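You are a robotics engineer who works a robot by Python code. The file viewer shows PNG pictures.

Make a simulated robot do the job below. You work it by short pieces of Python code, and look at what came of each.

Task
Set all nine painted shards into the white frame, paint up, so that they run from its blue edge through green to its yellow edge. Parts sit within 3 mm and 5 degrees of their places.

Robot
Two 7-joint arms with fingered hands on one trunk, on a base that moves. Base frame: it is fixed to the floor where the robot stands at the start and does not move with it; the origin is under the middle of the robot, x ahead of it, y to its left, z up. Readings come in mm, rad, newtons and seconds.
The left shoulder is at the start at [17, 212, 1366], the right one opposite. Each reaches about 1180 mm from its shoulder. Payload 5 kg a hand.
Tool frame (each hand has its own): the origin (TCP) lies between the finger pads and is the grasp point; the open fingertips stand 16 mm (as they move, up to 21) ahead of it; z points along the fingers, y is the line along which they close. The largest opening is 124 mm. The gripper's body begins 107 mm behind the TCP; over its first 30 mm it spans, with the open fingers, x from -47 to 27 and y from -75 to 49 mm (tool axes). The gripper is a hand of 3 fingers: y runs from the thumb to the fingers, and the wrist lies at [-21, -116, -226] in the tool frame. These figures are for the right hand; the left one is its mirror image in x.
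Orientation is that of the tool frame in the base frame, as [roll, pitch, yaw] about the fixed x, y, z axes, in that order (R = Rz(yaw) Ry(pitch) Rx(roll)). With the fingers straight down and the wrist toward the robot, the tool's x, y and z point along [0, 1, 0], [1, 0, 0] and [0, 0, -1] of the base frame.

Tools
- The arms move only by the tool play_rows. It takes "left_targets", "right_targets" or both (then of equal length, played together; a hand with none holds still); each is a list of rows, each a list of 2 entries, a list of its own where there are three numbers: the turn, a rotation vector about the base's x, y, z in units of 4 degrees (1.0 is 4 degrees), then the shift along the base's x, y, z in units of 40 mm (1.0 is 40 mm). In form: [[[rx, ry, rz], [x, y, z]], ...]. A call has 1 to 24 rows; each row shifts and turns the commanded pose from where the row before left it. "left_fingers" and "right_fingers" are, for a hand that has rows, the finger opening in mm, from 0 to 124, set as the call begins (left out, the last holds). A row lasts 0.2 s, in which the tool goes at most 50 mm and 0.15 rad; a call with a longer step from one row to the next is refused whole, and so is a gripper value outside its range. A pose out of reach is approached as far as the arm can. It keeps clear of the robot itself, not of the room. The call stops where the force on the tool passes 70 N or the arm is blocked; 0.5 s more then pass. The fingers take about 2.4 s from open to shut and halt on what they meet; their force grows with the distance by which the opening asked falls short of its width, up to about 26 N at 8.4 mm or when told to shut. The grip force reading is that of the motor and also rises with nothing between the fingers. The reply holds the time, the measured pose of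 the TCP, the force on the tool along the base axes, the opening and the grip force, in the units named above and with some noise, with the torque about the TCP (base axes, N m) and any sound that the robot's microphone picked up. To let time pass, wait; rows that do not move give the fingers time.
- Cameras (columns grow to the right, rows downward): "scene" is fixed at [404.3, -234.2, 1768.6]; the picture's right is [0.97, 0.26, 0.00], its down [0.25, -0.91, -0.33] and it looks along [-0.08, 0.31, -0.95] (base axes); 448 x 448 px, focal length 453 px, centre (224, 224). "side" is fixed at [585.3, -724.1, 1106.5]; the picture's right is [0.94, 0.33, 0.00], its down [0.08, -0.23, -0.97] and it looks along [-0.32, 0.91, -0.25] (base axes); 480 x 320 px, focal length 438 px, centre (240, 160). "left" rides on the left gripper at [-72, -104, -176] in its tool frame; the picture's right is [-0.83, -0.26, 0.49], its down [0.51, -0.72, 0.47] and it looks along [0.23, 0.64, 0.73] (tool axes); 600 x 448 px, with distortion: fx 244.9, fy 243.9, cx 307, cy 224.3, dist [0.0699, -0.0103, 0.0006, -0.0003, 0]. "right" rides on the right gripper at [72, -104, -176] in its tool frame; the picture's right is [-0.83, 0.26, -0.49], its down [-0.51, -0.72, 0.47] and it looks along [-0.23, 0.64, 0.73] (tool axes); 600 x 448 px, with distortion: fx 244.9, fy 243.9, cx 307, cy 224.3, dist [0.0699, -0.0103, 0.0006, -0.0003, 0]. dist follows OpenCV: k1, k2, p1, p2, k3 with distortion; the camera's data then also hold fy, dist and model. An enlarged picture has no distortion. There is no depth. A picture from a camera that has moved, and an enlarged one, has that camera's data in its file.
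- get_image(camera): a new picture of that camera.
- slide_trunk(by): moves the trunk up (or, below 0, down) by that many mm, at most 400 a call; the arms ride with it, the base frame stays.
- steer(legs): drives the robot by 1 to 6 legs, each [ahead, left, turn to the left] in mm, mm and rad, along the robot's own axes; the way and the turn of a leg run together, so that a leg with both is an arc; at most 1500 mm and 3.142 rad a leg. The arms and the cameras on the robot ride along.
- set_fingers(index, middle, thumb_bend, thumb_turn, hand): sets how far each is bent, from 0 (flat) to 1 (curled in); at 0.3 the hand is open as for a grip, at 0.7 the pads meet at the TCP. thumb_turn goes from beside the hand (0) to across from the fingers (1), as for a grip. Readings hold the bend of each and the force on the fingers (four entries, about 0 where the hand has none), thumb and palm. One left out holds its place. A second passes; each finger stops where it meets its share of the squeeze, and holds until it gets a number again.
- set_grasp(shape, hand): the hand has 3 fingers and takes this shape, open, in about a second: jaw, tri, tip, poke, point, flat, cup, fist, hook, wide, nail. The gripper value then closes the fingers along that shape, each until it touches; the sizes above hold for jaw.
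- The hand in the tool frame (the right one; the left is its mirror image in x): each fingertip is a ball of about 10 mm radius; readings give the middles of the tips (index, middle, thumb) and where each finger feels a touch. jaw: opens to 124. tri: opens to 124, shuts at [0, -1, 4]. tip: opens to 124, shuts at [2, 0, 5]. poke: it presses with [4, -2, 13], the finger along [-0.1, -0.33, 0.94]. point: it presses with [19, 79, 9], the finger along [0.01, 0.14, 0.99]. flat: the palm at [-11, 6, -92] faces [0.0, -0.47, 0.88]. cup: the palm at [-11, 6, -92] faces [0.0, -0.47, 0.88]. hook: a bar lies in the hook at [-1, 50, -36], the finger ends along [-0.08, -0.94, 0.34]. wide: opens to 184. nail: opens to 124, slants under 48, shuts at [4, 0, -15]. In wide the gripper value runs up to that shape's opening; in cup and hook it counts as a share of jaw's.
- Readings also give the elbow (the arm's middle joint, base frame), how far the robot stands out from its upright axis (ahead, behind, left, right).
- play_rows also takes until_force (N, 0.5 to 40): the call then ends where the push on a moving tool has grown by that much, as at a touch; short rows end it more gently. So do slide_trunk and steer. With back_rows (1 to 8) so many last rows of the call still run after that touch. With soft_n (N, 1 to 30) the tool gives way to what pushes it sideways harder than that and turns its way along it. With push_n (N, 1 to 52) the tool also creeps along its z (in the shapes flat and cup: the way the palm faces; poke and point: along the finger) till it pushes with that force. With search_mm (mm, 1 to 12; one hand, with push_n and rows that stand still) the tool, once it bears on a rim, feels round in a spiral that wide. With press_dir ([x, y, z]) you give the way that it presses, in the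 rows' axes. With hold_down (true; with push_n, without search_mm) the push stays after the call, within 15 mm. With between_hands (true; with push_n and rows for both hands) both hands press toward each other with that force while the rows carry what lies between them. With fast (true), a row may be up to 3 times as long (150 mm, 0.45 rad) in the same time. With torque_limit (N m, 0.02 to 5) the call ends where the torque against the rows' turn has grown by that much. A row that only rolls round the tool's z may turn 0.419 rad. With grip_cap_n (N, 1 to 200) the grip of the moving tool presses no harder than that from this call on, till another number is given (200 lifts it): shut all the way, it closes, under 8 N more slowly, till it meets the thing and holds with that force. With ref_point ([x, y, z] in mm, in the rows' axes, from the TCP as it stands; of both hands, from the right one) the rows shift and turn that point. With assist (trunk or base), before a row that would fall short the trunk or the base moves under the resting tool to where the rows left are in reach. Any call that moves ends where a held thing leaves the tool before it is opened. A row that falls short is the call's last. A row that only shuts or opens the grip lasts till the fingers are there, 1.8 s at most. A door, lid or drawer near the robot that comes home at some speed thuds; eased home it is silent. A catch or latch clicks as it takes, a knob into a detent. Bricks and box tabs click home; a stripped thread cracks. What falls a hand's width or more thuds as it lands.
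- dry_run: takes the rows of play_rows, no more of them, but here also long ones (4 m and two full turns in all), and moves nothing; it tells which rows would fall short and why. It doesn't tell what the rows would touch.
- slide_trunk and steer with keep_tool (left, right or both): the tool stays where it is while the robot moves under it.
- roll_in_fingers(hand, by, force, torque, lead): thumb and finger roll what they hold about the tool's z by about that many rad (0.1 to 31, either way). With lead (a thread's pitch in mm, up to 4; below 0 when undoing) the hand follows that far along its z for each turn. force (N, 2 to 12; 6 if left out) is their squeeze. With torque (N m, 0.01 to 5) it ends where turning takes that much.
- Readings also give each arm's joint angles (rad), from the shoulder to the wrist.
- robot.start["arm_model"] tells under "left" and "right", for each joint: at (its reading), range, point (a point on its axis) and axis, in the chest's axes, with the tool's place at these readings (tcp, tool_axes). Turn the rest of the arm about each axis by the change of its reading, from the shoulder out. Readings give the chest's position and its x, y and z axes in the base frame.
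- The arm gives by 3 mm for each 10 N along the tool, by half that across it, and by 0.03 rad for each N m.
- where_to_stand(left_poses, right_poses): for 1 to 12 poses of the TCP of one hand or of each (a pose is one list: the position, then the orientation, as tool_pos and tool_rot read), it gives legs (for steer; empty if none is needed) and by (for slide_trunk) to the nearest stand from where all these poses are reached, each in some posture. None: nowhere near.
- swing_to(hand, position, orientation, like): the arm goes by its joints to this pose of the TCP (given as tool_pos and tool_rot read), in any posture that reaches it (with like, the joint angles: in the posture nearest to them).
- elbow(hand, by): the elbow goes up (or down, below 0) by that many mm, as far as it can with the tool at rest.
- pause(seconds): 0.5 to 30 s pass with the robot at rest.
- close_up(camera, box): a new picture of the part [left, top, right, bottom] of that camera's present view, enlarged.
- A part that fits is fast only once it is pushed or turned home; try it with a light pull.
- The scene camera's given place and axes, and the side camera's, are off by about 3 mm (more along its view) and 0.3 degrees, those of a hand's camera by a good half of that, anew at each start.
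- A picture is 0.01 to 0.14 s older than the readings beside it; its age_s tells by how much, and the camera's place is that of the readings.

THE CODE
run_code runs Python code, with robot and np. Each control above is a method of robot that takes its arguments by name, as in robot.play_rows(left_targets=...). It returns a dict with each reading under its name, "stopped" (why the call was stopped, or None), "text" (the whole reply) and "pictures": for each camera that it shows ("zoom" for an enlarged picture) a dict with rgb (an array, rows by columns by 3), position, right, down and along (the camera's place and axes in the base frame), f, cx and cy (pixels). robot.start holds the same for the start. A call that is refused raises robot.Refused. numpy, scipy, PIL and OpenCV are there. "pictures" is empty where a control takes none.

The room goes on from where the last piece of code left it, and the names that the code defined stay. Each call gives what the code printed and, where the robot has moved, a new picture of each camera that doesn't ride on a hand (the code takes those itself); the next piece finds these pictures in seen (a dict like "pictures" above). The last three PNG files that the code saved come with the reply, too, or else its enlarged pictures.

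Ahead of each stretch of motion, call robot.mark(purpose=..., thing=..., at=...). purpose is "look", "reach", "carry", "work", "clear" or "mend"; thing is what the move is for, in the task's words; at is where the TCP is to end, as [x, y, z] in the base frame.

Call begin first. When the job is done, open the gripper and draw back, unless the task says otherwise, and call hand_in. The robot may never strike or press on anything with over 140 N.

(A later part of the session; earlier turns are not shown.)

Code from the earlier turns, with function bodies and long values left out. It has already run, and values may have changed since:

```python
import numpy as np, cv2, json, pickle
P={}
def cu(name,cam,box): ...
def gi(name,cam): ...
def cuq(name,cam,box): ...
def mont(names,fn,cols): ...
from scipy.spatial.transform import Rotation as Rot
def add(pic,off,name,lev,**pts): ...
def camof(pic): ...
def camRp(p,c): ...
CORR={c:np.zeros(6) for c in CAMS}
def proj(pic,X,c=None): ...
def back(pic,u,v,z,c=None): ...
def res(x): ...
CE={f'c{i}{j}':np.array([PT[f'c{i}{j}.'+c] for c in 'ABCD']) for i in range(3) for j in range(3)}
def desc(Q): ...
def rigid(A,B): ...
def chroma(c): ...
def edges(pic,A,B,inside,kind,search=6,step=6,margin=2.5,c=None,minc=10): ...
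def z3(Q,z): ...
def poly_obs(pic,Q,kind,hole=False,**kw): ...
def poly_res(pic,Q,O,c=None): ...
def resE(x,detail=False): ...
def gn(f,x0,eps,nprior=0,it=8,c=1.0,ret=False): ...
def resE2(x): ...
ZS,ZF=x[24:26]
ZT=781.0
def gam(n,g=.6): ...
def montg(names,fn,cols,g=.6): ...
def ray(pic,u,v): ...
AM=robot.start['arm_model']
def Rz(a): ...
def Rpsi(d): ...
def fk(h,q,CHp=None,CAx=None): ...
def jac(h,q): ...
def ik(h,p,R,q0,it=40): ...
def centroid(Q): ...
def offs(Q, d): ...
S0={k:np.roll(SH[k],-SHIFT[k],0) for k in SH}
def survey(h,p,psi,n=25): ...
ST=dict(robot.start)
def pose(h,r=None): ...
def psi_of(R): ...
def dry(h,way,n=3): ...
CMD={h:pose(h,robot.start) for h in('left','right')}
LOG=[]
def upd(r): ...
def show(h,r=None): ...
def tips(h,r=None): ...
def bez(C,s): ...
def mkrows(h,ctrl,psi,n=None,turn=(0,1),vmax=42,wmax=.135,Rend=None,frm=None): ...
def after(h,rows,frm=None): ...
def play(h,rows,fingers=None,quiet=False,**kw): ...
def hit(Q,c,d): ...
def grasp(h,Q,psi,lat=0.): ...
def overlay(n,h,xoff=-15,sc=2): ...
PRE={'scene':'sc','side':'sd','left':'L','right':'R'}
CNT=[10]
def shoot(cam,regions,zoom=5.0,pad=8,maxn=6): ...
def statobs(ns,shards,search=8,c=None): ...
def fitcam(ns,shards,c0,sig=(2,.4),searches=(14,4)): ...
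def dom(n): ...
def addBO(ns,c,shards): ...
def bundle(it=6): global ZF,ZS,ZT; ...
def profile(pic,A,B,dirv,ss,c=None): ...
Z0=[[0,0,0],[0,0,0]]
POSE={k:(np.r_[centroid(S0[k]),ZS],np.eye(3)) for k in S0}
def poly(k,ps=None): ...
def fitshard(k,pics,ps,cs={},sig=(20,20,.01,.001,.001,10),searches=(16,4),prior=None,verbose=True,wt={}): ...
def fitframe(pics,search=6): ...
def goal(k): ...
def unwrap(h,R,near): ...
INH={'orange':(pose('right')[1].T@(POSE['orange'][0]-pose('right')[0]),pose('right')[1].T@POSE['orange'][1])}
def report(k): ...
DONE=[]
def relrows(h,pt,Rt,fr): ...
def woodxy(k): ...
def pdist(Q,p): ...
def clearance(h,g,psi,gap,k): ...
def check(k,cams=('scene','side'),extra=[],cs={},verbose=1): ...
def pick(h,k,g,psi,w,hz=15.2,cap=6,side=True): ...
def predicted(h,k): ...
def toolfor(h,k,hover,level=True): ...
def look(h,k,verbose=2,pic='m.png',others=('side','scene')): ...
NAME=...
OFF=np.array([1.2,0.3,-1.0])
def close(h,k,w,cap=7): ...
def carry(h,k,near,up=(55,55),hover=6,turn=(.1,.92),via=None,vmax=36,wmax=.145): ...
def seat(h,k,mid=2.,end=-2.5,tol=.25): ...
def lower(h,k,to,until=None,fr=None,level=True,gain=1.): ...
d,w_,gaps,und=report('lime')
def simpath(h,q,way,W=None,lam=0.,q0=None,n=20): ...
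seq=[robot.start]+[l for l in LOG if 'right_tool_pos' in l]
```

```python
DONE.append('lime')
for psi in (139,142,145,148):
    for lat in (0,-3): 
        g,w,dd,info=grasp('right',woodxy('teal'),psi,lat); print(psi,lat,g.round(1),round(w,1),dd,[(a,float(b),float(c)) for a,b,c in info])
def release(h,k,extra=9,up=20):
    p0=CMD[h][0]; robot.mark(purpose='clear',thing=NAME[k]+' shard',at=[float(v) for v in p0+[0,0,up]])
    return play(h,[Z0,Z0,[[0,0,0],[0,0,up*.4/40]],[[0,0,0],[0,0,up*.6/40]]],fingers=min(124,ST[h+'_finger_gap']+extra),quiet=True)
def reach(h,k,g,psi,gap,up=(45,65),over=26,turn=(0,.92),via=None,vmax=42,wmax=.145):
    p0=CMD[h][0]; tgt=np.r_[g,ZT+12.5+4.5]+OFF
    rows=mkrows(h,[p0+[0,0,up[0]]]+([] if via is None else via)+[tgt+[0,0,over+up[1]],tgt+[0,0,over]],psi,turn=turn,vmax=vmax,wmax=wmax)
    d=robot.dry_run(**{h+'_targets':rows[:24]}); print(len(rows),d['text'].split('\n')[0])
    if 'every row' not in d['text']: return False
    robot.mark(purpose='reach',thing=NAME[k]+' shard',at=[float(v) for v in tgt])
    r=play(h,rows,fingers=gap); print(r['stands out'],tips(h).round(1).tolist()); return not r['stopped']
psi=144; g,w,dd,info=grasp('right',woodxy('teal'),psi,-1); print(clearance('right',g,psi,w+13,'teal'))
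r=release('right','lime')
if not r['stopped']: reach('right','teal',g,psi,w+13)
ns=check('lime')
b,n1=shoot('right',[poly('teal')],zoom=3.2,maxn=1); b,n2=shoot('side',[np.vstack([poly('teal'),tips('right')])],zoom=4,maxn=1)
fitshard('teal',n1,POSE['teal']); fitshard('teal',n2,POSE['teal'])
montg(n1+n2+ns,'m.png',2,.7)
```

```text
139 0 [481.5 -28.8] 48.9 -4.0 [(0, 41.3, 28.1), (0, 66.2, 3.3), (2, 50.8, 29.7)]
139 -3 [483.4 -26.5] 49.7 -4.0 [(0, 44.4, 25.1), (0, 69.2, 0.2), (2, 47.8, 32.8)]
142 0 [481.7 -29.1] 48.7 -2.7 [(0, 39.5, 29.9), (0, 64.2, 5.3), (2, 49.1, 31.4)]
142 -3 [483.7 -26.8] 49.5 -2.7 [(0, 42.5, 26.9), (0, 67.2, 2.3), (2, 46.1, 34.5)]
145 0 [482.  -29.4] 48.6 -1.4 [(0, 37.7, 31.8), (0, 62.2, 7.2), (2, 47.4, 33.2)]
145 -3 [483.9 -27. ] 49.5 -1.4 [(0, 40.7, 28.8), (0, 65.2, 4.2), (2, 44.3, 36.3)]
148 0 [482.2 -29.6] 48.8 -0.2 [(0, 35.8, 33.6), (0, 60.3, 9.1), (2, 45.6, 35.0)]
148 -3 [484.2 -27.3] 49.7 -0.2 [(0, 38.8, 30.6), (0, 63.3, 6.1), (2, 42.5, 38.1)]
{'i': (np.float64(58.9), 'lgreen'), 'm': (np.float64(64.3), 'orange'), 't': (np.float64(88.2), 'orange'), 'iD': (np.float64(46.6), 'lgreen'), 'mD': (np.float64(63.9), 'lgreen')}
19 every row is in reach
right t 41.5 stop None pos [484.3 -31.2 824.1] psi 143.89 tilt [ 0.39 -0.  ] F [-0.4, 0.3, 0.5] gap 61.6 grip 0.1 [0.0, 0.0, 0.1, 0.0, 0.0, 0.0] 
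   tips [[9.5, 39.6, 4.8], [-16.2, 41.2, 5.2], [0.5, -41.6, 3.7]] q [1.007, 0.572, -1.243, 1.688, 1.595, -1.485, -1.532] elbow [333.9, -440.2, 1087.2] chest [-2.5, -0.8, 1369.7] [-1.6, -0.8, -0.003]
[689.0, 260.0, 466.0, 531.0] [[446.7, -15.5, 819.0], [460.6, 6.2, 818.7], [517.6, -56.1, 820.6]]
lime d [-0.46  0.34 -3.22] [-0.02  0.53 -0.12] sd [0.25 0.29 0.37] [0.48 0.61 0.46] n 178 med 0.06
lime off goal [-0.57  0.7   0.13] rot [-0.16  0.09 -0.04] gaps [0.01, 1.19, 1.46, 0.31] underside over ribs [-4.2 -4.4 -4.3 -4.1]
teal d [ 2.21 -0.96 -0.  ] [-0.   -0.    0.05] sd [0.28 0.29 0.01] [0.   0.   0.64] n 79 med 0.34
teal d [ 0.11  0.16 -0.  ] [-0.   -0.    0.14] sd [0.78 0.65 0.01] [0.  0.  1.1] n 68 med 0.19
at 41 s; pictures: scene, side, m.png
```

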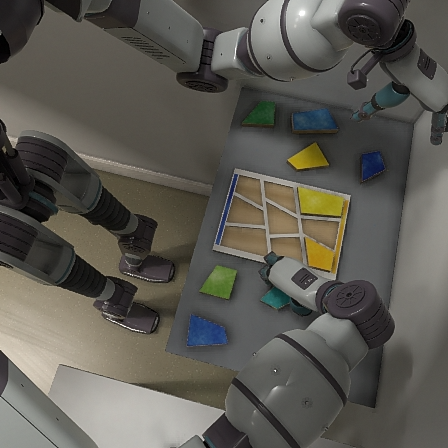

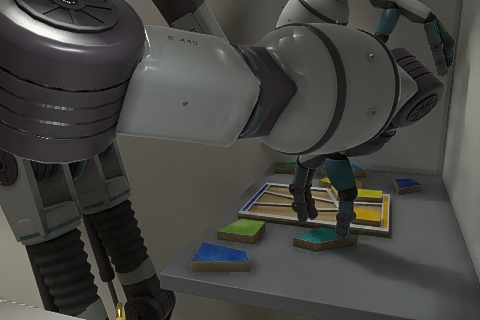

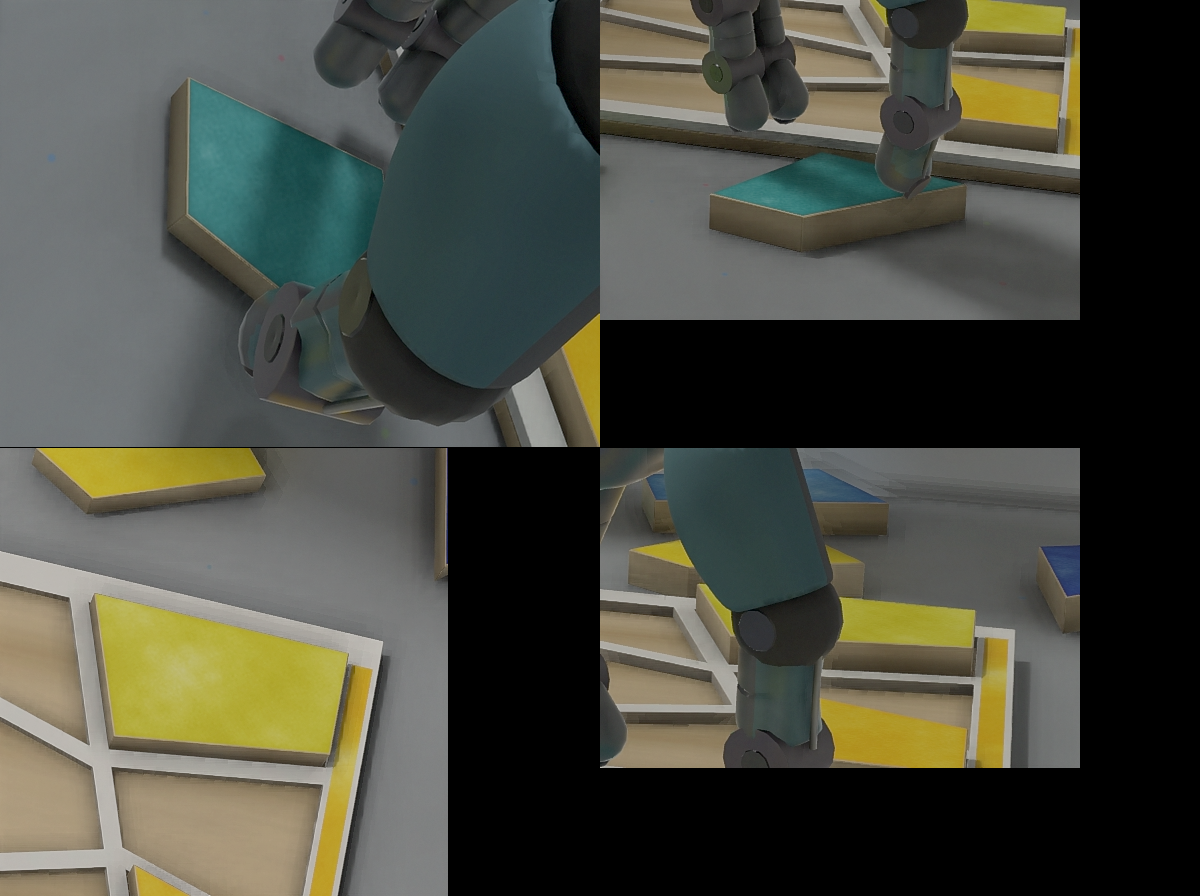

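```python
BY=np.array([[.30,71.3,72.4],[.40,56.0,57.2],[.48,43.4,45.1],[.54,33.8,35.4],[.70,8.5,10.5]])
def contact_y(h,k):
    """tool-y of the three tip centres when they just touch shard k, for the hand's present pose"""
    p,R=pose(h); G=offs(woodxy(k),10); out=[]
    for t,side in zip(ST[h+'_fingertips'],(1,1,-1)):
        c=(p-OFF+R[:,0]*t[0])[:2]; y=R[:2,1]/np.linalg.norm(R[:2,1]); out.append(hit(G,c,y)[-1 if side>0 else 0][0])
    return np.array(out)
def bends(y):
    f=lambda v,c: float(np.interp(-v,-BY[:,c],BY[:,0]))
    return f(y[0],1),f(y[1],1),f(-y[2],2)
def down(h,g,psi,hz=12.3,Rt=None):
    tz=np.mean([t[2] for t in ST[h+'_fingertips']]); tgt=np.r_[g,ZT+hz+tz]+OFF
    r=play(h,relrows(h,tgt,Rpsi(psi) if Rt is None else Rt,[(.7,.2),(1,.48),(1,.73),(1,.9),(1,1)]),quiet=True); print('down err',(pose(h)[0]-tgt).round(1),r[h+'_force'],r[h+'_finger forces'],tips(h).round(1).tolist())
    return not r['stopped']
def close(h,k,w,cap=7,each=False,over=4.):
    b,n=shoot(h,[poly(k)],zoom=3.2,maxn=1); ps=fitshard(k,n,POSE[k])
    if ps is None or np.linalg.norm(ps[0]-POSE[k][0])>4: print('shard is not where it was'); montg(n+[b],'m.png',2,.7); return False
    if each:
        y=contact_y(h,k); bb=bends(y+over*np.array([-1,-1,1])); print('contact',y.round(1),np.round(bb,3))
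        r=robot.set_fingers(index=bb[0],middle=bb[1],thumb_bend=bb[2],hand=h); upd(r); show(h,r); print(r[h+'_bend'],[l for l in r['text'].split('\n') if not l.startswith(('left_','right_'))])
    else: r=play(h,[Z0],fingers=w-6,grip_cap_n=cap)
    p,R=pose(h); tc=r.get(h+'_touch'); print('touch',tc); T=np.array(r[h+'_fingertips']); ok=True
    try:
        for t,c in zip(T,tc):
            if c is not None and len(c)==3:
                d=np.array(c)-t; a=np.degrees(np.arctan2(d[2],np.hypot(*d[:2]))); print('  tilt',round(a,1),'z',round((p+R@c)[2],1)); ok&=a<15
    except Exception as e: print(e)
    b,n1=shoot(h,[poly(k)],zoom=3.2,maxn=1); p2=fitshard(k,n1,ps); f=r[h+'_finger forces']
    if p2 is not None:
        POSE[k]=(POSE[k][0]+p2[0]-ps[0],p2[1]@ps[1].T@POSE[k][1]); INH[k]=(R.T@(POSE[k][0]+OFF-p),R.T@POSE[k][1])
    montg(n+n1,'m.png',2,.7)
    if p2 is None or f[4]<2 or not ok: print('no good hold'); return False
    return True
OFF=np.array([1.4,0.1,-1.0])
psi=145; g,w,dd,info=grasp('right',woodxy('teal'),psi,2.5); print(g,w,info)
if down('right',g,psi): ok=close('right','teal',w,each=True); print(ok)
```

```text
[480.35422151 -31.27578702] 47.92028600057395 [(0, np.float64(35.2), np.float64(34.3)), (0, np.float64(59.7), np.float64(9.8)), (2, np.float64(49.9), np.float64(30.6))]
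down err [-1.5  3.5  1.7] [0.7, -0.8, -0.3] [0.1, 0.1, 0.0, 0.1, 0.0, 0.1] [[442.4, -12.7, 795.5], [455.9, 9.2, 795.0], [514.0, -52.1, 796.4]]
teal d [ 0.09 -0.01 -0.  ] [-0.   -0.    0.27] sd [0.25 0.22 0.01] [0.   0.   0.41] n 88 med 0.16
contact [ 30.1  31.7 -37.5] [0.589 0.579 0.552]
right t 43.9 stop None pos [480.2 -27.8 800.3] psi 144.87 tilt [-0.21 -0.13] F [-0.5, -0.3, -0.2] gap 51.4 grip 1.4 [0.7, 0.9, 0.0, 0.1, 1.2, 0.0] 
   tips [[8.0, 30.8, 5.6], [-14.7, 32.6, 4.9], [0.5, -34.7, 4.1]] q [0.998, 0.559, -1.271, 1.646, 1.59, -1.47, -1.574] elbow [335.9, -437.3, 1083.0] chest [-2.7, -0.6, 1369.7] [-1.6, -0.8, -0.003]
[0.56, 0.56, 0.55, 1.0] ['time: 43.9', 'trunk travel left (down, up): [-549.0, 14.0]', 'robot x, y, heading: [-1.6, -0.8, -0.003]', 'stands out: [689.0, 260.0, 466.0, 525.0]', 'chest position: [-2.7, -0.6, 1369.7]', 'chest axes: [[0.9841, 0.0, -0.1779], [0.0, 1.0, 0.0], [0.1779, 0.0, 0.9841]]']
touch [[7.8, 22.3, 4.8], [-15.1, 23.2, 4.8], [-1.5, -26.2, 3.8]]
  tilt -5.4 z 795.6
  tilt -0.6 z 795.5
  tilt -2.0 z 796.5
teal d [ 0.47 -0.53 -0.  ] [-0.   -0.   -0.77] sd [0.27 0.3  0.01] [0.   0.   0.69] n 72 med 0.21
no good hold
False
at 44 s; pictures: scene, side, m.png
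```

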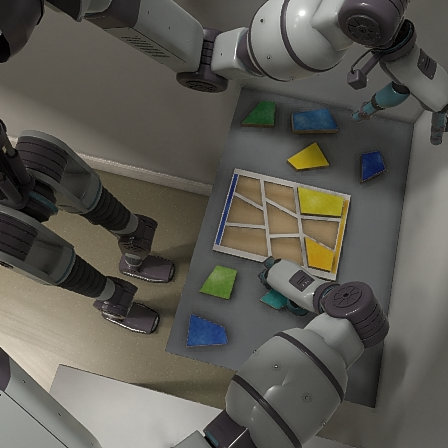

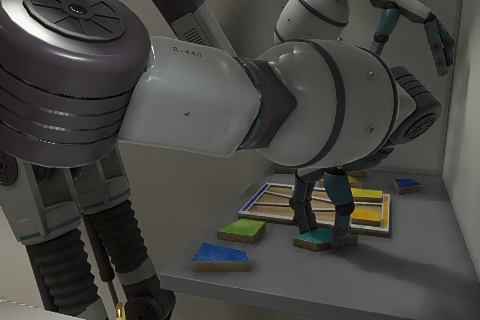

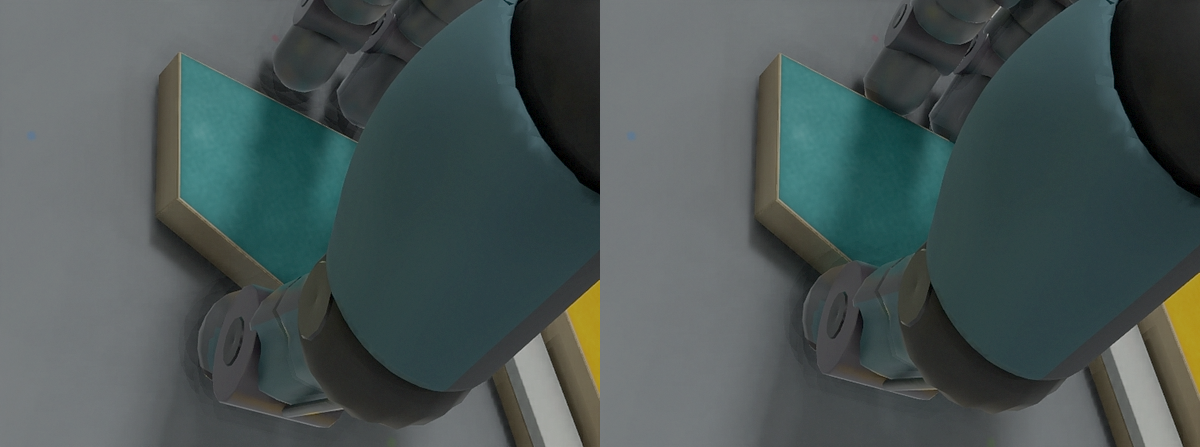

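```python
def truepose(h,skip=(),maxn=4,verbose=True):
    """tool pose in the model frame, from the hand camera's view of the frame and resting shards"""
    CNT[0]+=1; b=PRE[h]+'%d'%CNT[0]; r=robot.get_image(camera=h); P[b]=r['pictures'][h]; R_,t_=camRp(P[b],CORR[h])
    def vis(X):
        X=X[(X-t_)@R_[:,2]>80]
        if len(X)==0: return X
        u=proj(b,X); return X[(u[:,0]>-20)&(u[:,0]<620)&(u[:,1]>0)&(u[:,1]<470)]
    stat={j:poly(j) for j in S0 if j not in skip}; regs=[v for v in [vis(np.vstack([z3(CE[c],ZF) for c in CE]))]+[vis(Q) for j,Q in stat.items() if j not in DONE] if len(v)>=2]
    _,ns=shoot(h,regs,zoom=3.2,maxn=maxn)
    c,n_,m_=fitcam(ns,stat,CORR[h],sig=(1.5,.25),searches=(12,4)); R1_,t1=camRp(P[ns[0]],c); R_,t_=camRp(P[ns[0]],CORR[h])
    p,R=pose(h); D=R1_@R_.T; pt=t1+D@(p-t_); Rt=D@R
    T=pt+np.array(ST[h+'_fingertips'])@Rt.T
    if verbose: print('true-read',(pt-p).round(2),'n',n_,'med',round(m_,2),'tips below shard top',(ZS-T[:,2]).round(1))
    return pt,Rt,T
pt,Rt,T=truepose('right',skip=('teal',))
# the same figure for the two earlier holds, from their hover pictures
for nm,k,lg in(('R36','orange',None),('R62','lime',None)):
    ns=[n for n in P if n.startswith(nm+'_') or n.startswith('R%d_'%(int(nm[1:])+1))]
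    c,n_,m_=fitcam(ns,{},CORR['right'],sig=(1.5,.25),searches=(12,4)); R1_,t1=camRp(P[ns[0]],c); R_,t_=camRp(P[ns[0]],CORR['right'])
    l=[l for l in LOG if abs(l.get('time',0)-{'orange':13.0,'lime':32.1}[k])<.06][0]; p,R=pose('right',l); D=R1_@R_.T
    T2=t1+D@(p-t_)+np.array(l['right_fingertips'])@(D@R).T; top=ZF-4.6+15.4+12.36 if k=='orange' else ZF-4.4+15.55+10.3
    print(k,'tips below top',(top-T2[:,2]).round(1))
```

```text
true-read [-0.14  0.1  -0.05] n 693 med 0.09 tips below shard top [3.2 2.6 1.9]
orange tips below top [2.8 2.3 0. ]
lime tips below top [5.3 6.1 5.5]
at 44 s; pictures: 277_zoom.png, 278_zoom.png, 279_zoom.png
```

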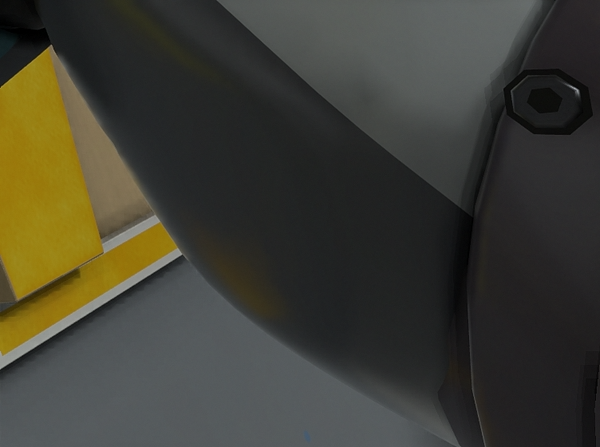

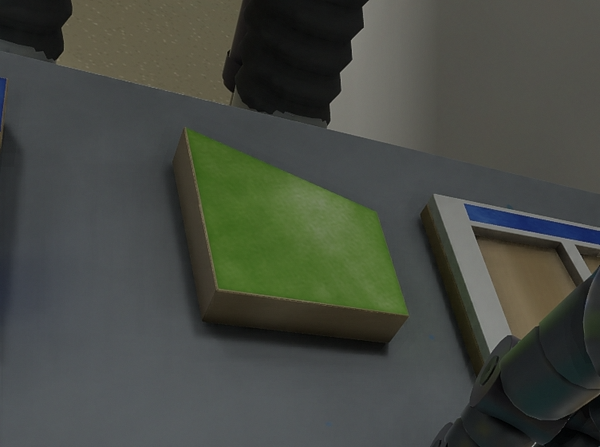

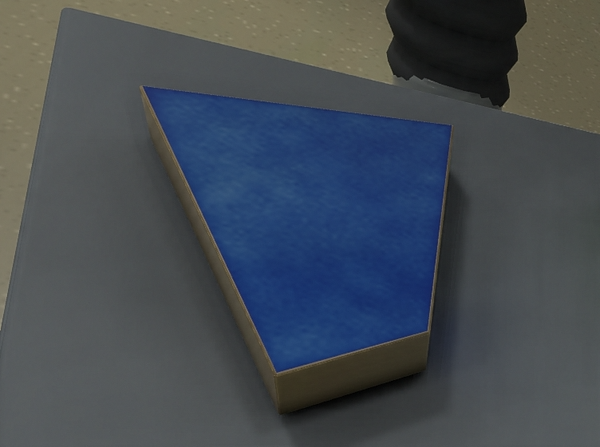

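```python
def squeeze(h,k,bb):
    b,n=shoot(h,[poly(k)],zoom=3.2,maxn=1); ps=fitshard(k,n,POSE[k],verbose=0)
    r=robot.set_fingers(index=bb[0],middle=bb[1],thumb_bend=bb[2],hand=h); upd(r); show(h,r); print(r[h+'_bend'],r.get(h+'_touch'))
    b,n1=shoot(h,[poly(k)],zoom=3.2,maxn=1); p2=fitshard(k,n1,ps); p,R=pose(h)
    POSE[k]=(POSE[k][0]+p2[0]-ps[0],p2[1]@ps[1].T@POSE[k][1]); INH[k]=(R.T@(POSE[k][0]+OFF-p),R.T@POSE[k][1]); montg(n+n1,'m.png',2,.7)
    return r[h+'_finger forces']
OFF=np.array([.7,.3,-.6])
f=squeeze('right','teal',(.595,.59,.585))
if 3<f[4]<12:
    if carry('right','teal',87,up=(45,45),hover=5): L_=look('right','teal')
```

```text
right t 44.8 stop None pos [480.5 -30.2 800.9] psi 144.87 tilt [-0.1  -0.21] F [0.1, -0.1, 2.2] gap 48.5 grip 7.3 [3.5, 3.6, 0.0, 0.0, 7.3, 0.0] 
   tips [[9.4, 29.5, 6.4], [-13.7, 29.5, 5.7], [1.1, -35.8, 4.7]] q [0.998, 0.559, -1.271, 1.648, 1.59, -1.468, -1.573] elbow [335.9, -437.3, 1083.0] chest [-2.4, -0.5, 1369.1] [-1.6, -0.8, -0.003]
[0.57, 0.56, 0.57, 1.0] [[7.6, 21.1, 6.1], [-15.5, 22.1, 6.1], [-1.2, -25.5, 4.9]]
teal d [ 2.05 -1.14 -0.  ] [-0.   -0.   -0.05] sd [0.32 0.33 0.01] [0.   0.   0.76] n 70 med 0.19
12 88.16640786900508 every row is in reach
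right t 47.7 stop None pos [422.7 202.4 818.6] psi 88.02 tilt [-0.29 -0.2 ] F [-0.9, 0.6, -1.4] gap 48.8 grip 6.6 [3.2, 3.6, 0.0, 0.0, 6.7, 0.0] 
   tips [[8.8, 28.6, 5.4], [-13.7, 29.5, 5.7], [0.2, -34.9, 5.3]] q [0.826, 0.325, -1.257, 1.854, 0.874, -1.105, -0.25] elbow [306.5, -331.9, 1002.3] chest [-1.9, -0.7, 1369.0] [-1.6, -0.8, -0.003]
[689.0, 260.0, 466.0, 410.0]
cam n 1453 med 0.13 robot-model [ 0.18  0.87 -0.56]
teal d [ 0.64  0.8  -0.49] [0.02 0.67 0.84] sd [0.27 0.39 0.36] [0.56 0.72 0.79] n 134 med 0.12
    R88_0 [(0, 31, 0.0), (2, 14, 0.1), (3, 23, -0.1)]
    sd_90_0 [(0, 17, -0.0), (1, 9, 0.0), (2, 22, -0.0), (3, 4, 0.2)]
    sc_91_0 [(0, 4, -0.4), (3, 10, 0.3)]
teal off goal [-0.4   1.97  9.39] rot [-0.15  0.74  0.69] gaps [-1.45, 0.21, 2.15, 0.56] underside over ribs [5.5 4.6 4.5 5.5]
at 48 s; pictures: scene, side, m.png
```

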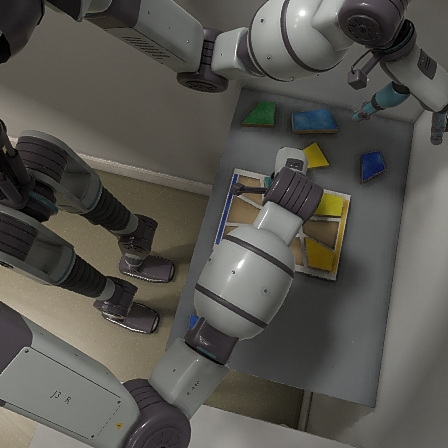

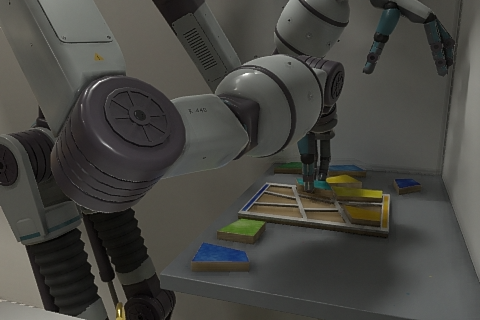

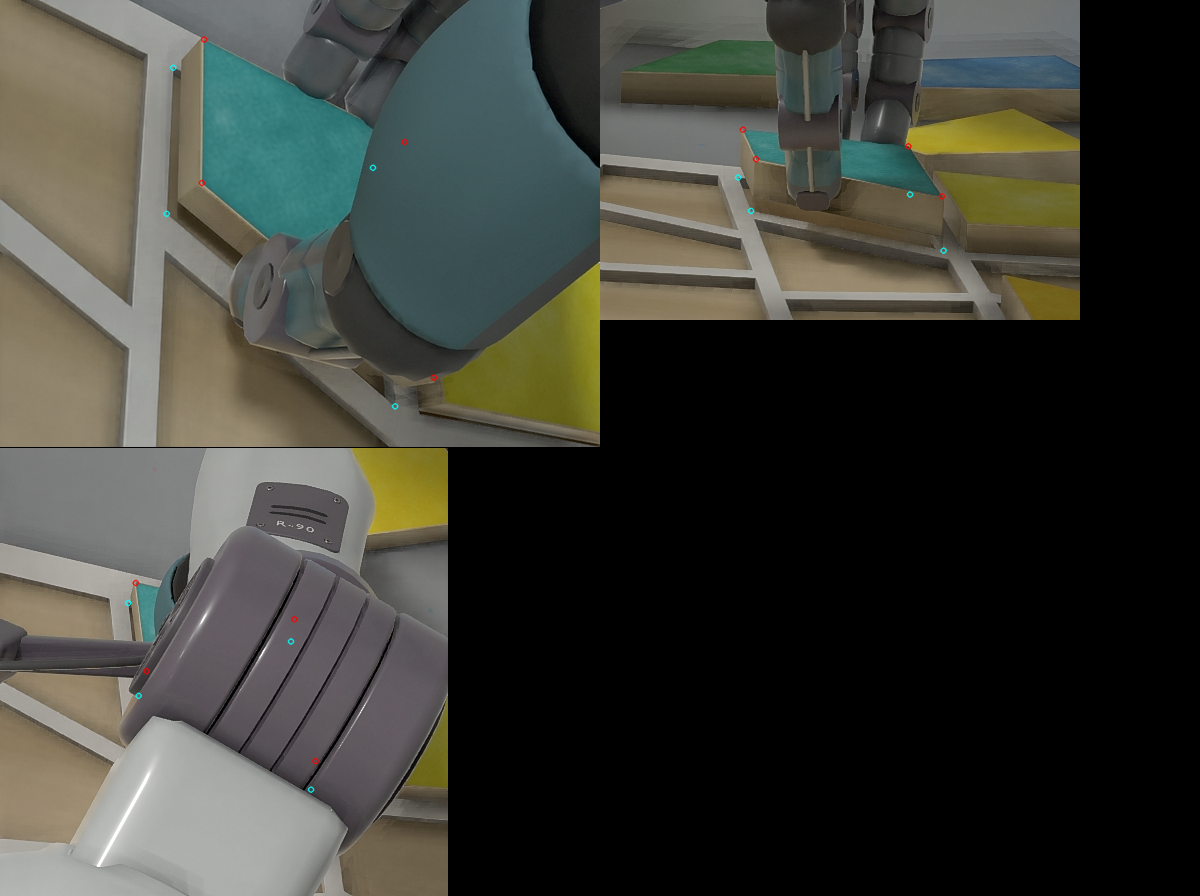

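```python
def lower(h,k,to,until=None,fr=None,level=True,gain=1.):
    pt,Rt=toolfor(h,k,to,level)
    rows=relrows(h,pt,Rt,[(a*gain,b) for a,b in (fr or [(.7,.3),(1,.7),(1,1),(1,1)])])
    r=play(h,rows,quiet=True,**({} if until is None else {'until_force':until})); print('  ->',r[h+'_tool_pos'],r[h+'_force'],r[h+'_finger forces'],r['stands out']); return r
def seat(h,k,end=-2.8,hs=(2.0,1.3,1.0)):
    d,w_,gaps,und=report(k)
    for i,to in enumerate(hs):
        if min(gaps)>(.35 if i==0 else .12) and np.ptp(und)<2.5: break
        lower(h,k,to,gain=(.9 if i==0 else .75),fr=[(.8,.4),(1,.8),(1,1),(1,1)] if i==0 else [(1,.6),(1,1),(1,1)]); look(h,k,1); d,w_,gaps,und=report(k)
    if min(gaps)<=.1: print('not aligned'); return False
    n=max(3,int((und.mean()-end)/1.6)); fr=[(min(1,(j+1)/2),(j+1)/n) for j in range(n)]
    lower(h,k,end,until=2.5,fr=fr,gain=.5); look(h,k,2); d,w_,gaps,und=report(k)
    return und.max()<-.3 and min(gaps)>-.3
print(seat('right','teal'))
```

```text
teal off goal [-0.4   1.97  9.39] rot [-0.15  0.74  0.69] gaps [-1.45, 0.21, 2.15, 0.56] underside over ribs [5.5 4.6 4.5 5.5]
  -> [423.7, 200.4, 816.5] [0.9, 0.6, 0.4] [3.2, 3.7, 0.1, 0.0, 6.7, 0.0] [689.0, 260.0, 466.0, 415.0]
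cam n 1459 med 0.12 robot-model [ 0.69  1.1  -0.7 ]
teal d [-0.14 -0.92 -0.06] [0.24 0.19 0.11] sd [0.27 0.39 0.36] [0.55 0.72 0.76] n 131 med 0.1
teal off goal [ 0.51 -0.97  7.32] rot [ 0.21 -0.23  0.34] gaps [1.55, 0.35, -0.11, 0.94] underside over ribs [2.8 3.1 3.  2.7]
teal off goal [ 0.51 -0.97  7.32] rot [ 0.21 -0.23  0.34] gaps [1.55, 0.35, -0.11, 0.94] underside over ribs [2.8 3.1 3.  2.7]
  -> [423.7, 200.3, 814.7] [1.0, -0.8, -0.1] [3.2, 3.6, 0.0, 0.0, 6.7, 0.0] [689.0, 260.0, 466.0, 414.0]
cam n 1389 med 0.12 robot-model [ 1.22  0.03 -0.89]
teal d [-0.33  0.26  0.3 ] [-0.15  0.06 -0.04] sd [0.26 0.38 0.36] [0.54 0.73 0.75] n 133 med 0.1
teal off goal [ 0.09 -0.85  5.77] rot [ 0.08  0.34 -0.16] gaps [1.58, 1.07, -0.11, 0.48] underside over ribs [1.7 1.3 1.1 1.5]
teal off goal [ 0.09 -0.85  5.77] rot [ 0.08  0.34 -0.16] gaps [1.58, 1.07, -0.11, 0.48] underside over ribs [1.7 1.3 1.1 1.5]
  -> [422.9, 199.5, 814.6] [0.2, -0.7, -1.2] [3.2, 3.6, 0.1, 0.0, 6.6, 0.1] [689.0, 260.0, 466.0, 414.0]
cam n 1466 med 0.11 robot-model [ 0.64  1.23 -0.69]
teal d [0.23 0.   0.43] [ 0.01 -0.32 -0.13] sd [0.29 0.39 0.37] [0.56 0.78 0.82] n 130 med 0.17
teal off goal [-0.44 -1.67  6.18] rot [-0.28 -0.47 -0.24] gaps [2.42, 1.64, -1.14, -0.12] underside over ribs [1.3 1.8 2.3 1.6]
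teal off goal [-0.44 -1.67  6.18] rot [-0.28 -0.47 -0.24] gaps [2.42, 1.64, -1.14, -0.12] underside over ribs [1.3 1.8 2.3 1.6]
not aligned
False
at 50 s; pictures: scene, side, m.png
```

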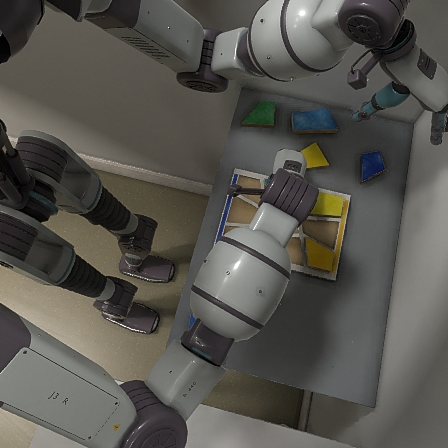

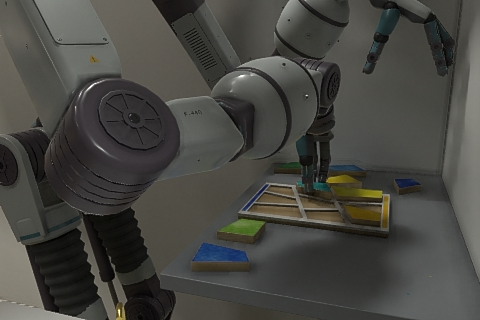

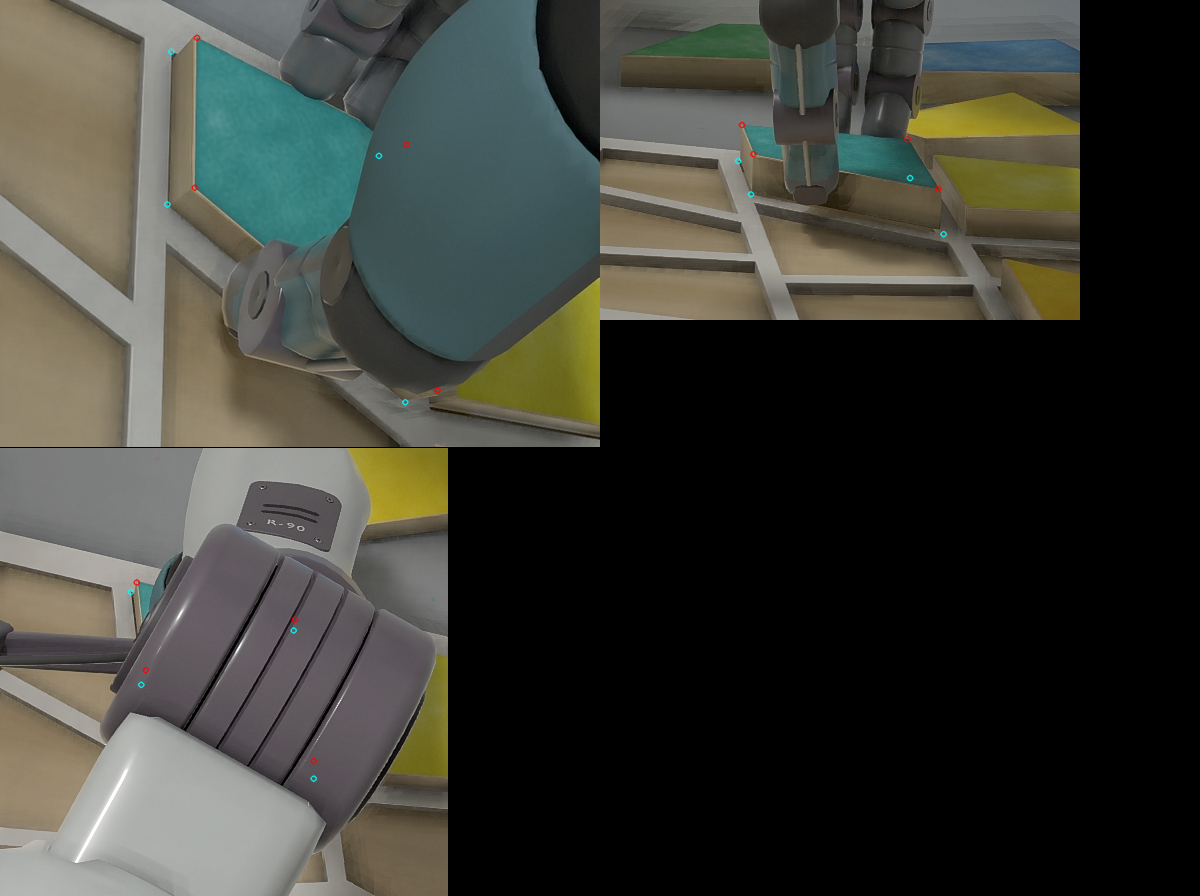

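```python
L4=[l for l in LOG if 'right_joint angles' in l][-4:]
cm=[([0.36,-1.77,-3.0],[.135,-.67,-.62]),([-.38,.73,-1.6],[-.16,.17,-.25]),([-.07,.64,-.37],[-.06,-.25,.12])]
for l in L4: print(l['time'],l['right_joint angles'],l['right_tool_pos'],l['right_tool_rot'],l['chest position'],l['chest axes'][0],l['right_elbow'])
for a,b,(d,w_) in zip(L4[:-1],L4[1:],cm):
    q=np.array(a['right_joint angles']); p,R,_,J=jac('right',q); w_=np.radians(w_); d=np.array(d)+np.cross(w_,[0,0,4])
    dq=np.linalg.pinv(J)@np.r_[d,w_*300]; print('cmd dq (mrad)',(dq*1000).round(1),'real',((np.array(b['right_joint angles'])-q)*1000).round())
print('down 1mm',(np.linalg.pinv(J)@np.r_[0,0,-1,0,0,0]*1000).round(2)); print('y 1mm',(np.linalg.pinv(J)@np.r_[0,1,0,0,0,0]*1000).round(2)); print('x 1mm',(np.linalg.pinv(J)@np.r_[1,0,0,0,0,0]*1000).round(2))
print('mm per mrad',(J[:3]/1000).round(2))
print('cmd',CMD['right'][0],np.degrees(CMD['right'][1][:2,2]),psi_of(CMD['right'][1]))
for i in range(3):
    r=robot.get_image(camera='right'); print({k:v for k,v in r.items() if k not in('pictures','text')}.keys(), r['pictures']['right']['position'])
print(r['text'])
```

```text
47.7 [0.826, 0.325, -1.257, 1.854, 0.874, -1.105, -0.25] [422.7, 202.4, 818.6] [-3.138, -0.005, 3.107] [-1.9, -0.7, 1369.0] [0.9839, 0.0, -0.1787] [306.5, -331.9, 1002.3]
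48.6 [0.817, 0.335, -1.257, 1.862, 0.85, -1.091, -0.246] [423.7, 200.4, 816.5] [-3.141, 0.015, 3.099] [-2.0, -0.5, 1368.9] [0.9839, 0.0, -0.1788] [300.6, -335.8, 1001.4]
49.3 [0.815, 0.333, -1.253, 1.859, 0.852, -1.094, -0.237] [423.7, 200.3, 814.7] [-3.141, 0.006, 3.091] [-2.0, -0.4, 1368.9] [0.9839, 0.0, -0.1787] [300.6, -336.1, 996.7]
50.0 [0.815, 0.333, -1.258, 1.866, 0.836, -1.098, -0.232] [422.9, 199.5, 814.6] [-3.135, 0.015, 3.092] [-2.1, -0.4, 1368.9] [0.9839, 0.0, -0.1787] [300.6, -336.1, 996.7]
cmd dq (mrad) [ -8.2   5.8  -0.7   6.1 -22.5   9.    8.7] real [ -9.  10.   0.   8. -24.  14.   4.]
cmd dq (mrad) [-1.5 -2.8 -0.7 -3.5 -3.3 -1.6  5. ] real [-2. -2.  4. -3.  2. -3.  9.]
cmd dq (mrad) [ 0.2 -1.2 -1.9  0.1 -4.5  0.2 -0.7] real [  0.   0.  -5.   7. -16.  -4.   5.]
down 1mm [-0.8  -0.04 -0.51 -1.55 -0.42  1.54 -1.08]
y 1mm [ 0.23 -2.02 -0.36 -1.4  -0.76 -0.28  0.61]
x 1mm [ 1.01 -0.38  0.52 -2.    1.72  0.44 -1.58]
mm per mrad [[ 0.55  0.24  0.49 -0.29 -0.23  0.07 -0.04]
 [ 0.   -0.68 -0.    0.21  0.06  0.22  0.02]
 [ 0.41 -0.33  0.36  0.41  0.04  0.11  0.01]]
cmd [423.64471793 200.87183653 813.06424592] [ 0.74857554 -0.08636437] 87.40715220561897
dict_keys(['stopped', 'taken']) [342.9 100.5 991.1]
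dict_keys(['stopped', 'taken']) [342.9 100.5 991.1]
dict_keys(['stopped', 'taken']) [342.9 100.5 991.1]
taken
at 50 s; pictures: none, as the robot has not moved
```

```python
def shift(h,steps,**kw):
    rows=[[[0,0,0],[float(v)/40 for v in s]] for s in steps]; r=play(h,rows,quiet=True,**kw); print('  ->',r[h+'_tool_pos'],r[h+'_force'],r[h+'_finger forces']); return r
r=shift('right',[(.4,1.3,-.4),(0,0,-1.3),(0,0,-1.4),(0,0,-1.4)],until_force=2.5)
L_=look('right','teal',2)
```

```text
-> [424.0, 200.7, 810.0] [-0.4, 0.2, 0.4] [4.0, 3.9, 0.0, 0.1, 6.8, 0.0]
cam n 1436 med 0.12 robot-model [-1.23  0.53 -1.05]
teal d [-0.3   0.73 -0.57] [0.04 0.27 0.1 ] sd [0.27 0.39 0.37] [0.55 0.74 0.77] n 125 med 0.1
    R104_0 [(0, 32, -0.0), (2, 14, 0.1), (3, 24, -0.0)]
    sd_106_0 [(0, 16, -0.0), (1, 8, 0.0), (2, 21, -0.1), (3, 4, -0.0)]
    sc_107_0 [(3, 6, -0.1)]
teal off goal [0.36 0.27 1.01] rot [-0.18 -0.27 -0.14] gaps [0.55, 0.31, 1.04, 1.24] underside over ribs [-3.7 -3.4 -3.1 -3.5]
at 51 s; pictures: scene, side, m.png
```

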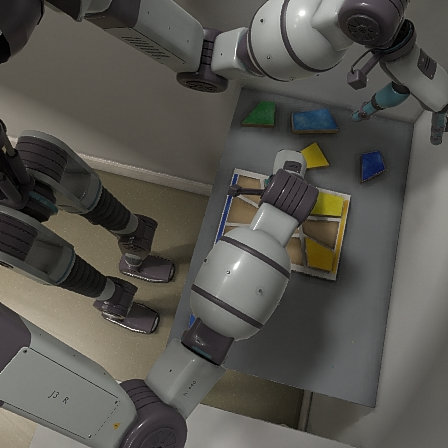

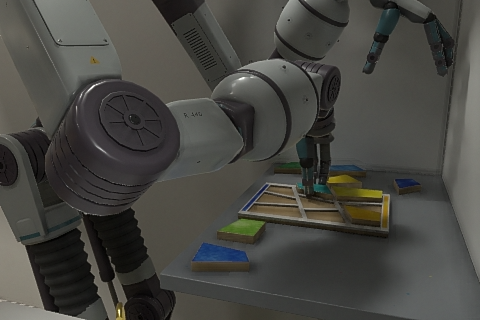

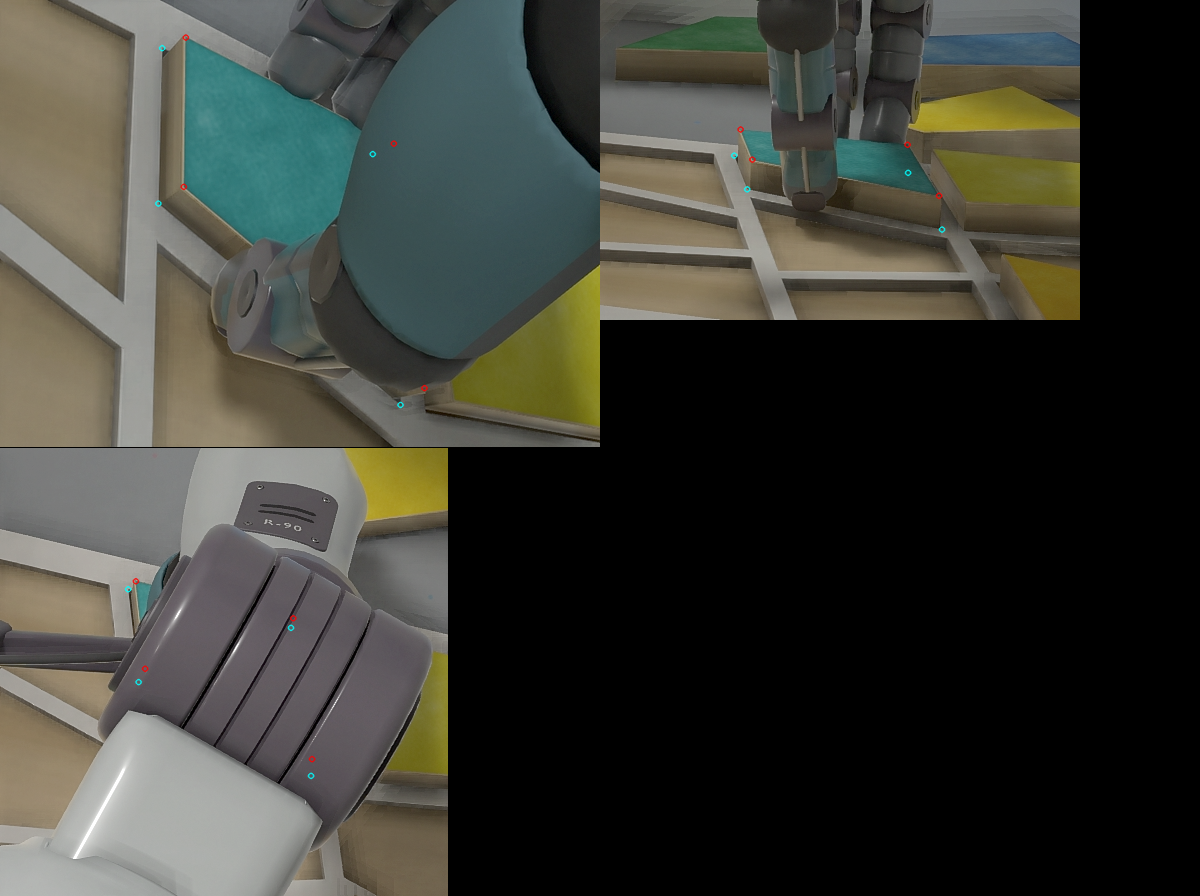

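```python
DONE.append('teal')
def gtab(h,k,psis,lats):
    for psi in psis:
        for lat in lats:
            g,w,dd,info=grasp(h,woodxy(k),psi,lat); print(k,psi,lat,g.round(1),round(w,1),dd,[(a,float(b),float(c)) for a,b,c in info])
def bestlat(h,k,psi,edge):
    best=None
    for lat in np.arange(-15,15,.25):
        try: g,w,dd,info=grasp(h,woodxy(k),psi,lat)
        except Exception: continue
        if info[0][0]==info[1][0]==edge:
            m=min(min(b,c) for a,b,c in info)
            if best is None or m>best[0]: best=(m,lat)
    return best[1]
for psi in (16,20,24): gtab('right','blue',[psi],[bestlat('right','blue',psi,1)])
psiB=20; gB,wB,_,_=grasp('right',woodxy('blue'),psiB,bestlat('right','blue',psiB,1))
r=release('right','teal',extra=12)
if not r['stopped']: reach('right','blue',gB,psiB,wB+15,up=(45,50),over=30)
ns=check('teal'); montg(ns,'m.png',2,.7)
gtab('left','yellow',(42,46,50),(0,))
gtab('left','dblue',(14,18,22,25),(0,3))
gtab('left','mblue',(22,26,30),(0,-4))
gtab('left','green',(-6,0,4),(0,-6,-10))
```

```text
blue 16 -2.25 [ 348.5 -150.5] 79.1 -5.4 [(1, 4.5, 29.4), (1, 29.6, 4.4), (3, 26.1, 41.6)]
blue 20 -6.0 [ 348.9 -154. ] 79.9 -3.6 [(1, 4.7, 29.3), (1, 29.4, 4.5), (3, 19.1, 48.6)]
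blue 24 -9.75 [ 349.4 -157.6] 81.2 -1.9 [(1, 4.8, 29.1), (1, 29.4, 4.6), (3, 11.8, 55.9)]
11 every row is in reach
right t 56.0 stop None pos [ 346.7 -154.1  829.7] psi 19.95 tilt [-0.27  0.15] F [0.5, -0.3, 0.5] gap 95.8 grip 0.0 [0.0, 0.1, 0.0, 0.0, 0.1, 0.0] 
   tips [[9.5, 57.0, 5.0], [-14.1, 57.8, 4.9], [0.2, -58.8, 4.2]] q [0.148, 1.005, -0.819, 2.433, 0.117, -1.114, 0.876] elbow [32.7, -602.7, 1086.2] chest [-2.5, -0.6, 1369.6] [-1.6, -0.8, -0.003]
[689.0, 260.0, 466.0, 690.0] [[397.0, -125.7, 824.5], [405.8, -147.6, 824.5], [291.3, -174.0, 825.7]]
teal d [ 0.47 -0.34 -0.88] [-0.23  0.43  0.13] sd [0.29 0.33 0.28] [0.55 0.69 0.54] n 164 med 0.12
teal off goal [ 0.84 -0.07  0.12] rot [-0.41  0.16 -0.01] gaps [0.96, 0.15, 0.83, 1.45] underside over ribs [-4.3 -4.5 -4.1 -4.1]
yellow 42 0 [468.6 300.7] 78.7 -0.9 [(1, 40.3, 27.6), (1, 15.8, 52.2), (3, 15.1, 19.1)]
yellow 46 0 [469.3 301. ] 78.2 -2.6 [(1, 37.2, 30.8), (1, 12.6, 55.4), (3, 11.2, 22.9)]
yellow 50 0 [469.9 301.4] 78.3 -4.4 [(1, 34.1, 33.9), (1, 9.2, 58.8), (3, 7.5, 26.7)]
dblue 14 0 [620.6 326. ] 52.0 4.9 [(0, 49.7, -1.3), (0, 24.7, 23.7), (2, 42.1, 30.7)]
dblue 14 3 [619.8 328.9] 51.2 4.9 [(0, 46.6, 1.7), (0, 21.6, 26.7), (2, 45.1, 27.7)]
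dblue 18 0 [620.4 326.1] 52.1 3.1 [(0, 46.8, 1.6), (0, 22.1, 26.2), (2, 39.7, 33.0)]
dblue 18 3 [619.5 329. ] 51.3 3.1 [(0, 43.8, 4.6), (0, 19.1, 29.3), (2, 42.8, 30.0)]
dblue 22 0 [620.1 326.2] 52.6 1.4 [(0, 44.0, 4.3), (0, 19.5, 28.9), (2, 37.3, 35.5)]
dblue 22 3 [619.2 329.1] 51.7 1.4 [(0, 41.0, 7.3), (0, 16.5, 31.9), (2, 40.4, 32.4)]
dblue 25 0 [619.9 326.2] 53.2 0.1 [(0, 42.0, 6.3), (0, 17.5, 30.8), (2, 35.4, 37.3)]
dblue 25 3 [619.1 329.1] 52.3 0.1 [(0, 39.0, 9.3), (0, 14.5, 33.8), (2, 38.6, 34.2)]
mblue 22 0 [459.2 406.1] 98.9 5.7 [(1, 45.3, 19.7), (1, 20.2, 44.9), (3, 18.6, 28.3)]
mblue 22 -4 [460.9 402.5] 100.2 5.7 [(1, 49.4, 15.6), (1, 24.3, 40.8), (3, 14.6, 32.3)]
mblue 26 0 [458.8 405.6] 98.9 3.9 [(1, 41.2, 23.9), (1, 16.3, 48.7), (3, 14.2, 32.7)]
mblue 26 -4 [460.5 402. ] 100.2 3.9 [(1, 45.2, 19.9), (1, 20.4, 44.7), (3, 10.1, 36.8)]
mblue 30 0 [458.4 405.1] 99.6 2.2 [(1, 37.1, 28.0), (1, 12.5, 52.6), (3, 9.7, 37.3)]
mblue 30 -4 [460.1 401.5] 100.9 2.2 [(1, 41.1, 23.9), (1, 16.5, 48.5), (3, 5.6, 41.4)]
green -6 0 [336.3 391. ] 57.1 7.2 [(2, 60.8, 5.1), (2, 35.2, 30.6), (0, 39.8, 40.6)]
green -6 -6 [335.6 385.1] 60.7 7.2 [(2, 67.0, -1.2), (2, 41.5, 24.4), (0, 33.5, 46.8)]
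green -6 -10 [335.2 381.1] 63.1 7.2 [(2, 71.2, -5.4), (2, 45.6, 20.2), (0, 29.4, 51.0)]
green 0 0 [335.3 391.2] 57.9 4.5 [(2, 56.1, 9.7), (2, 31.2, 34.6), (0, 35.7, 44.7)]
green 0 -6 [334.6 385.2] 61.5 4.5 [(2, 62.2, 3.6), (2, 37.3, 28.5), (0, 29.2, 51.2)]
green 0 -10 [334.1 381.2] 63.9 4.5 [(2, 66.3, -0.4), (2, 41.4, 24.5), (0, 24.8, 55.5)]
green 4 0 [334.6 391.3] 59.0 2.8 [(2, 53.2, 12.7), (2, 28.5, 37.3), (0, 32.7, 47.7)]
green 4 -6 [333.8 385.2] 62.7 2.8 [(2, 59.2, 6.6), (2, 34.5, 31.3), (0, 26.0, 54.4)]
green 4 -10 [333.4 381.1] 65.1 2.8 [(2, 63.2, 2.6), (2, 38.6, 27.3), (0, 21.5, 58.9)]
at 56 s; pictures: scene, side, m.png
```

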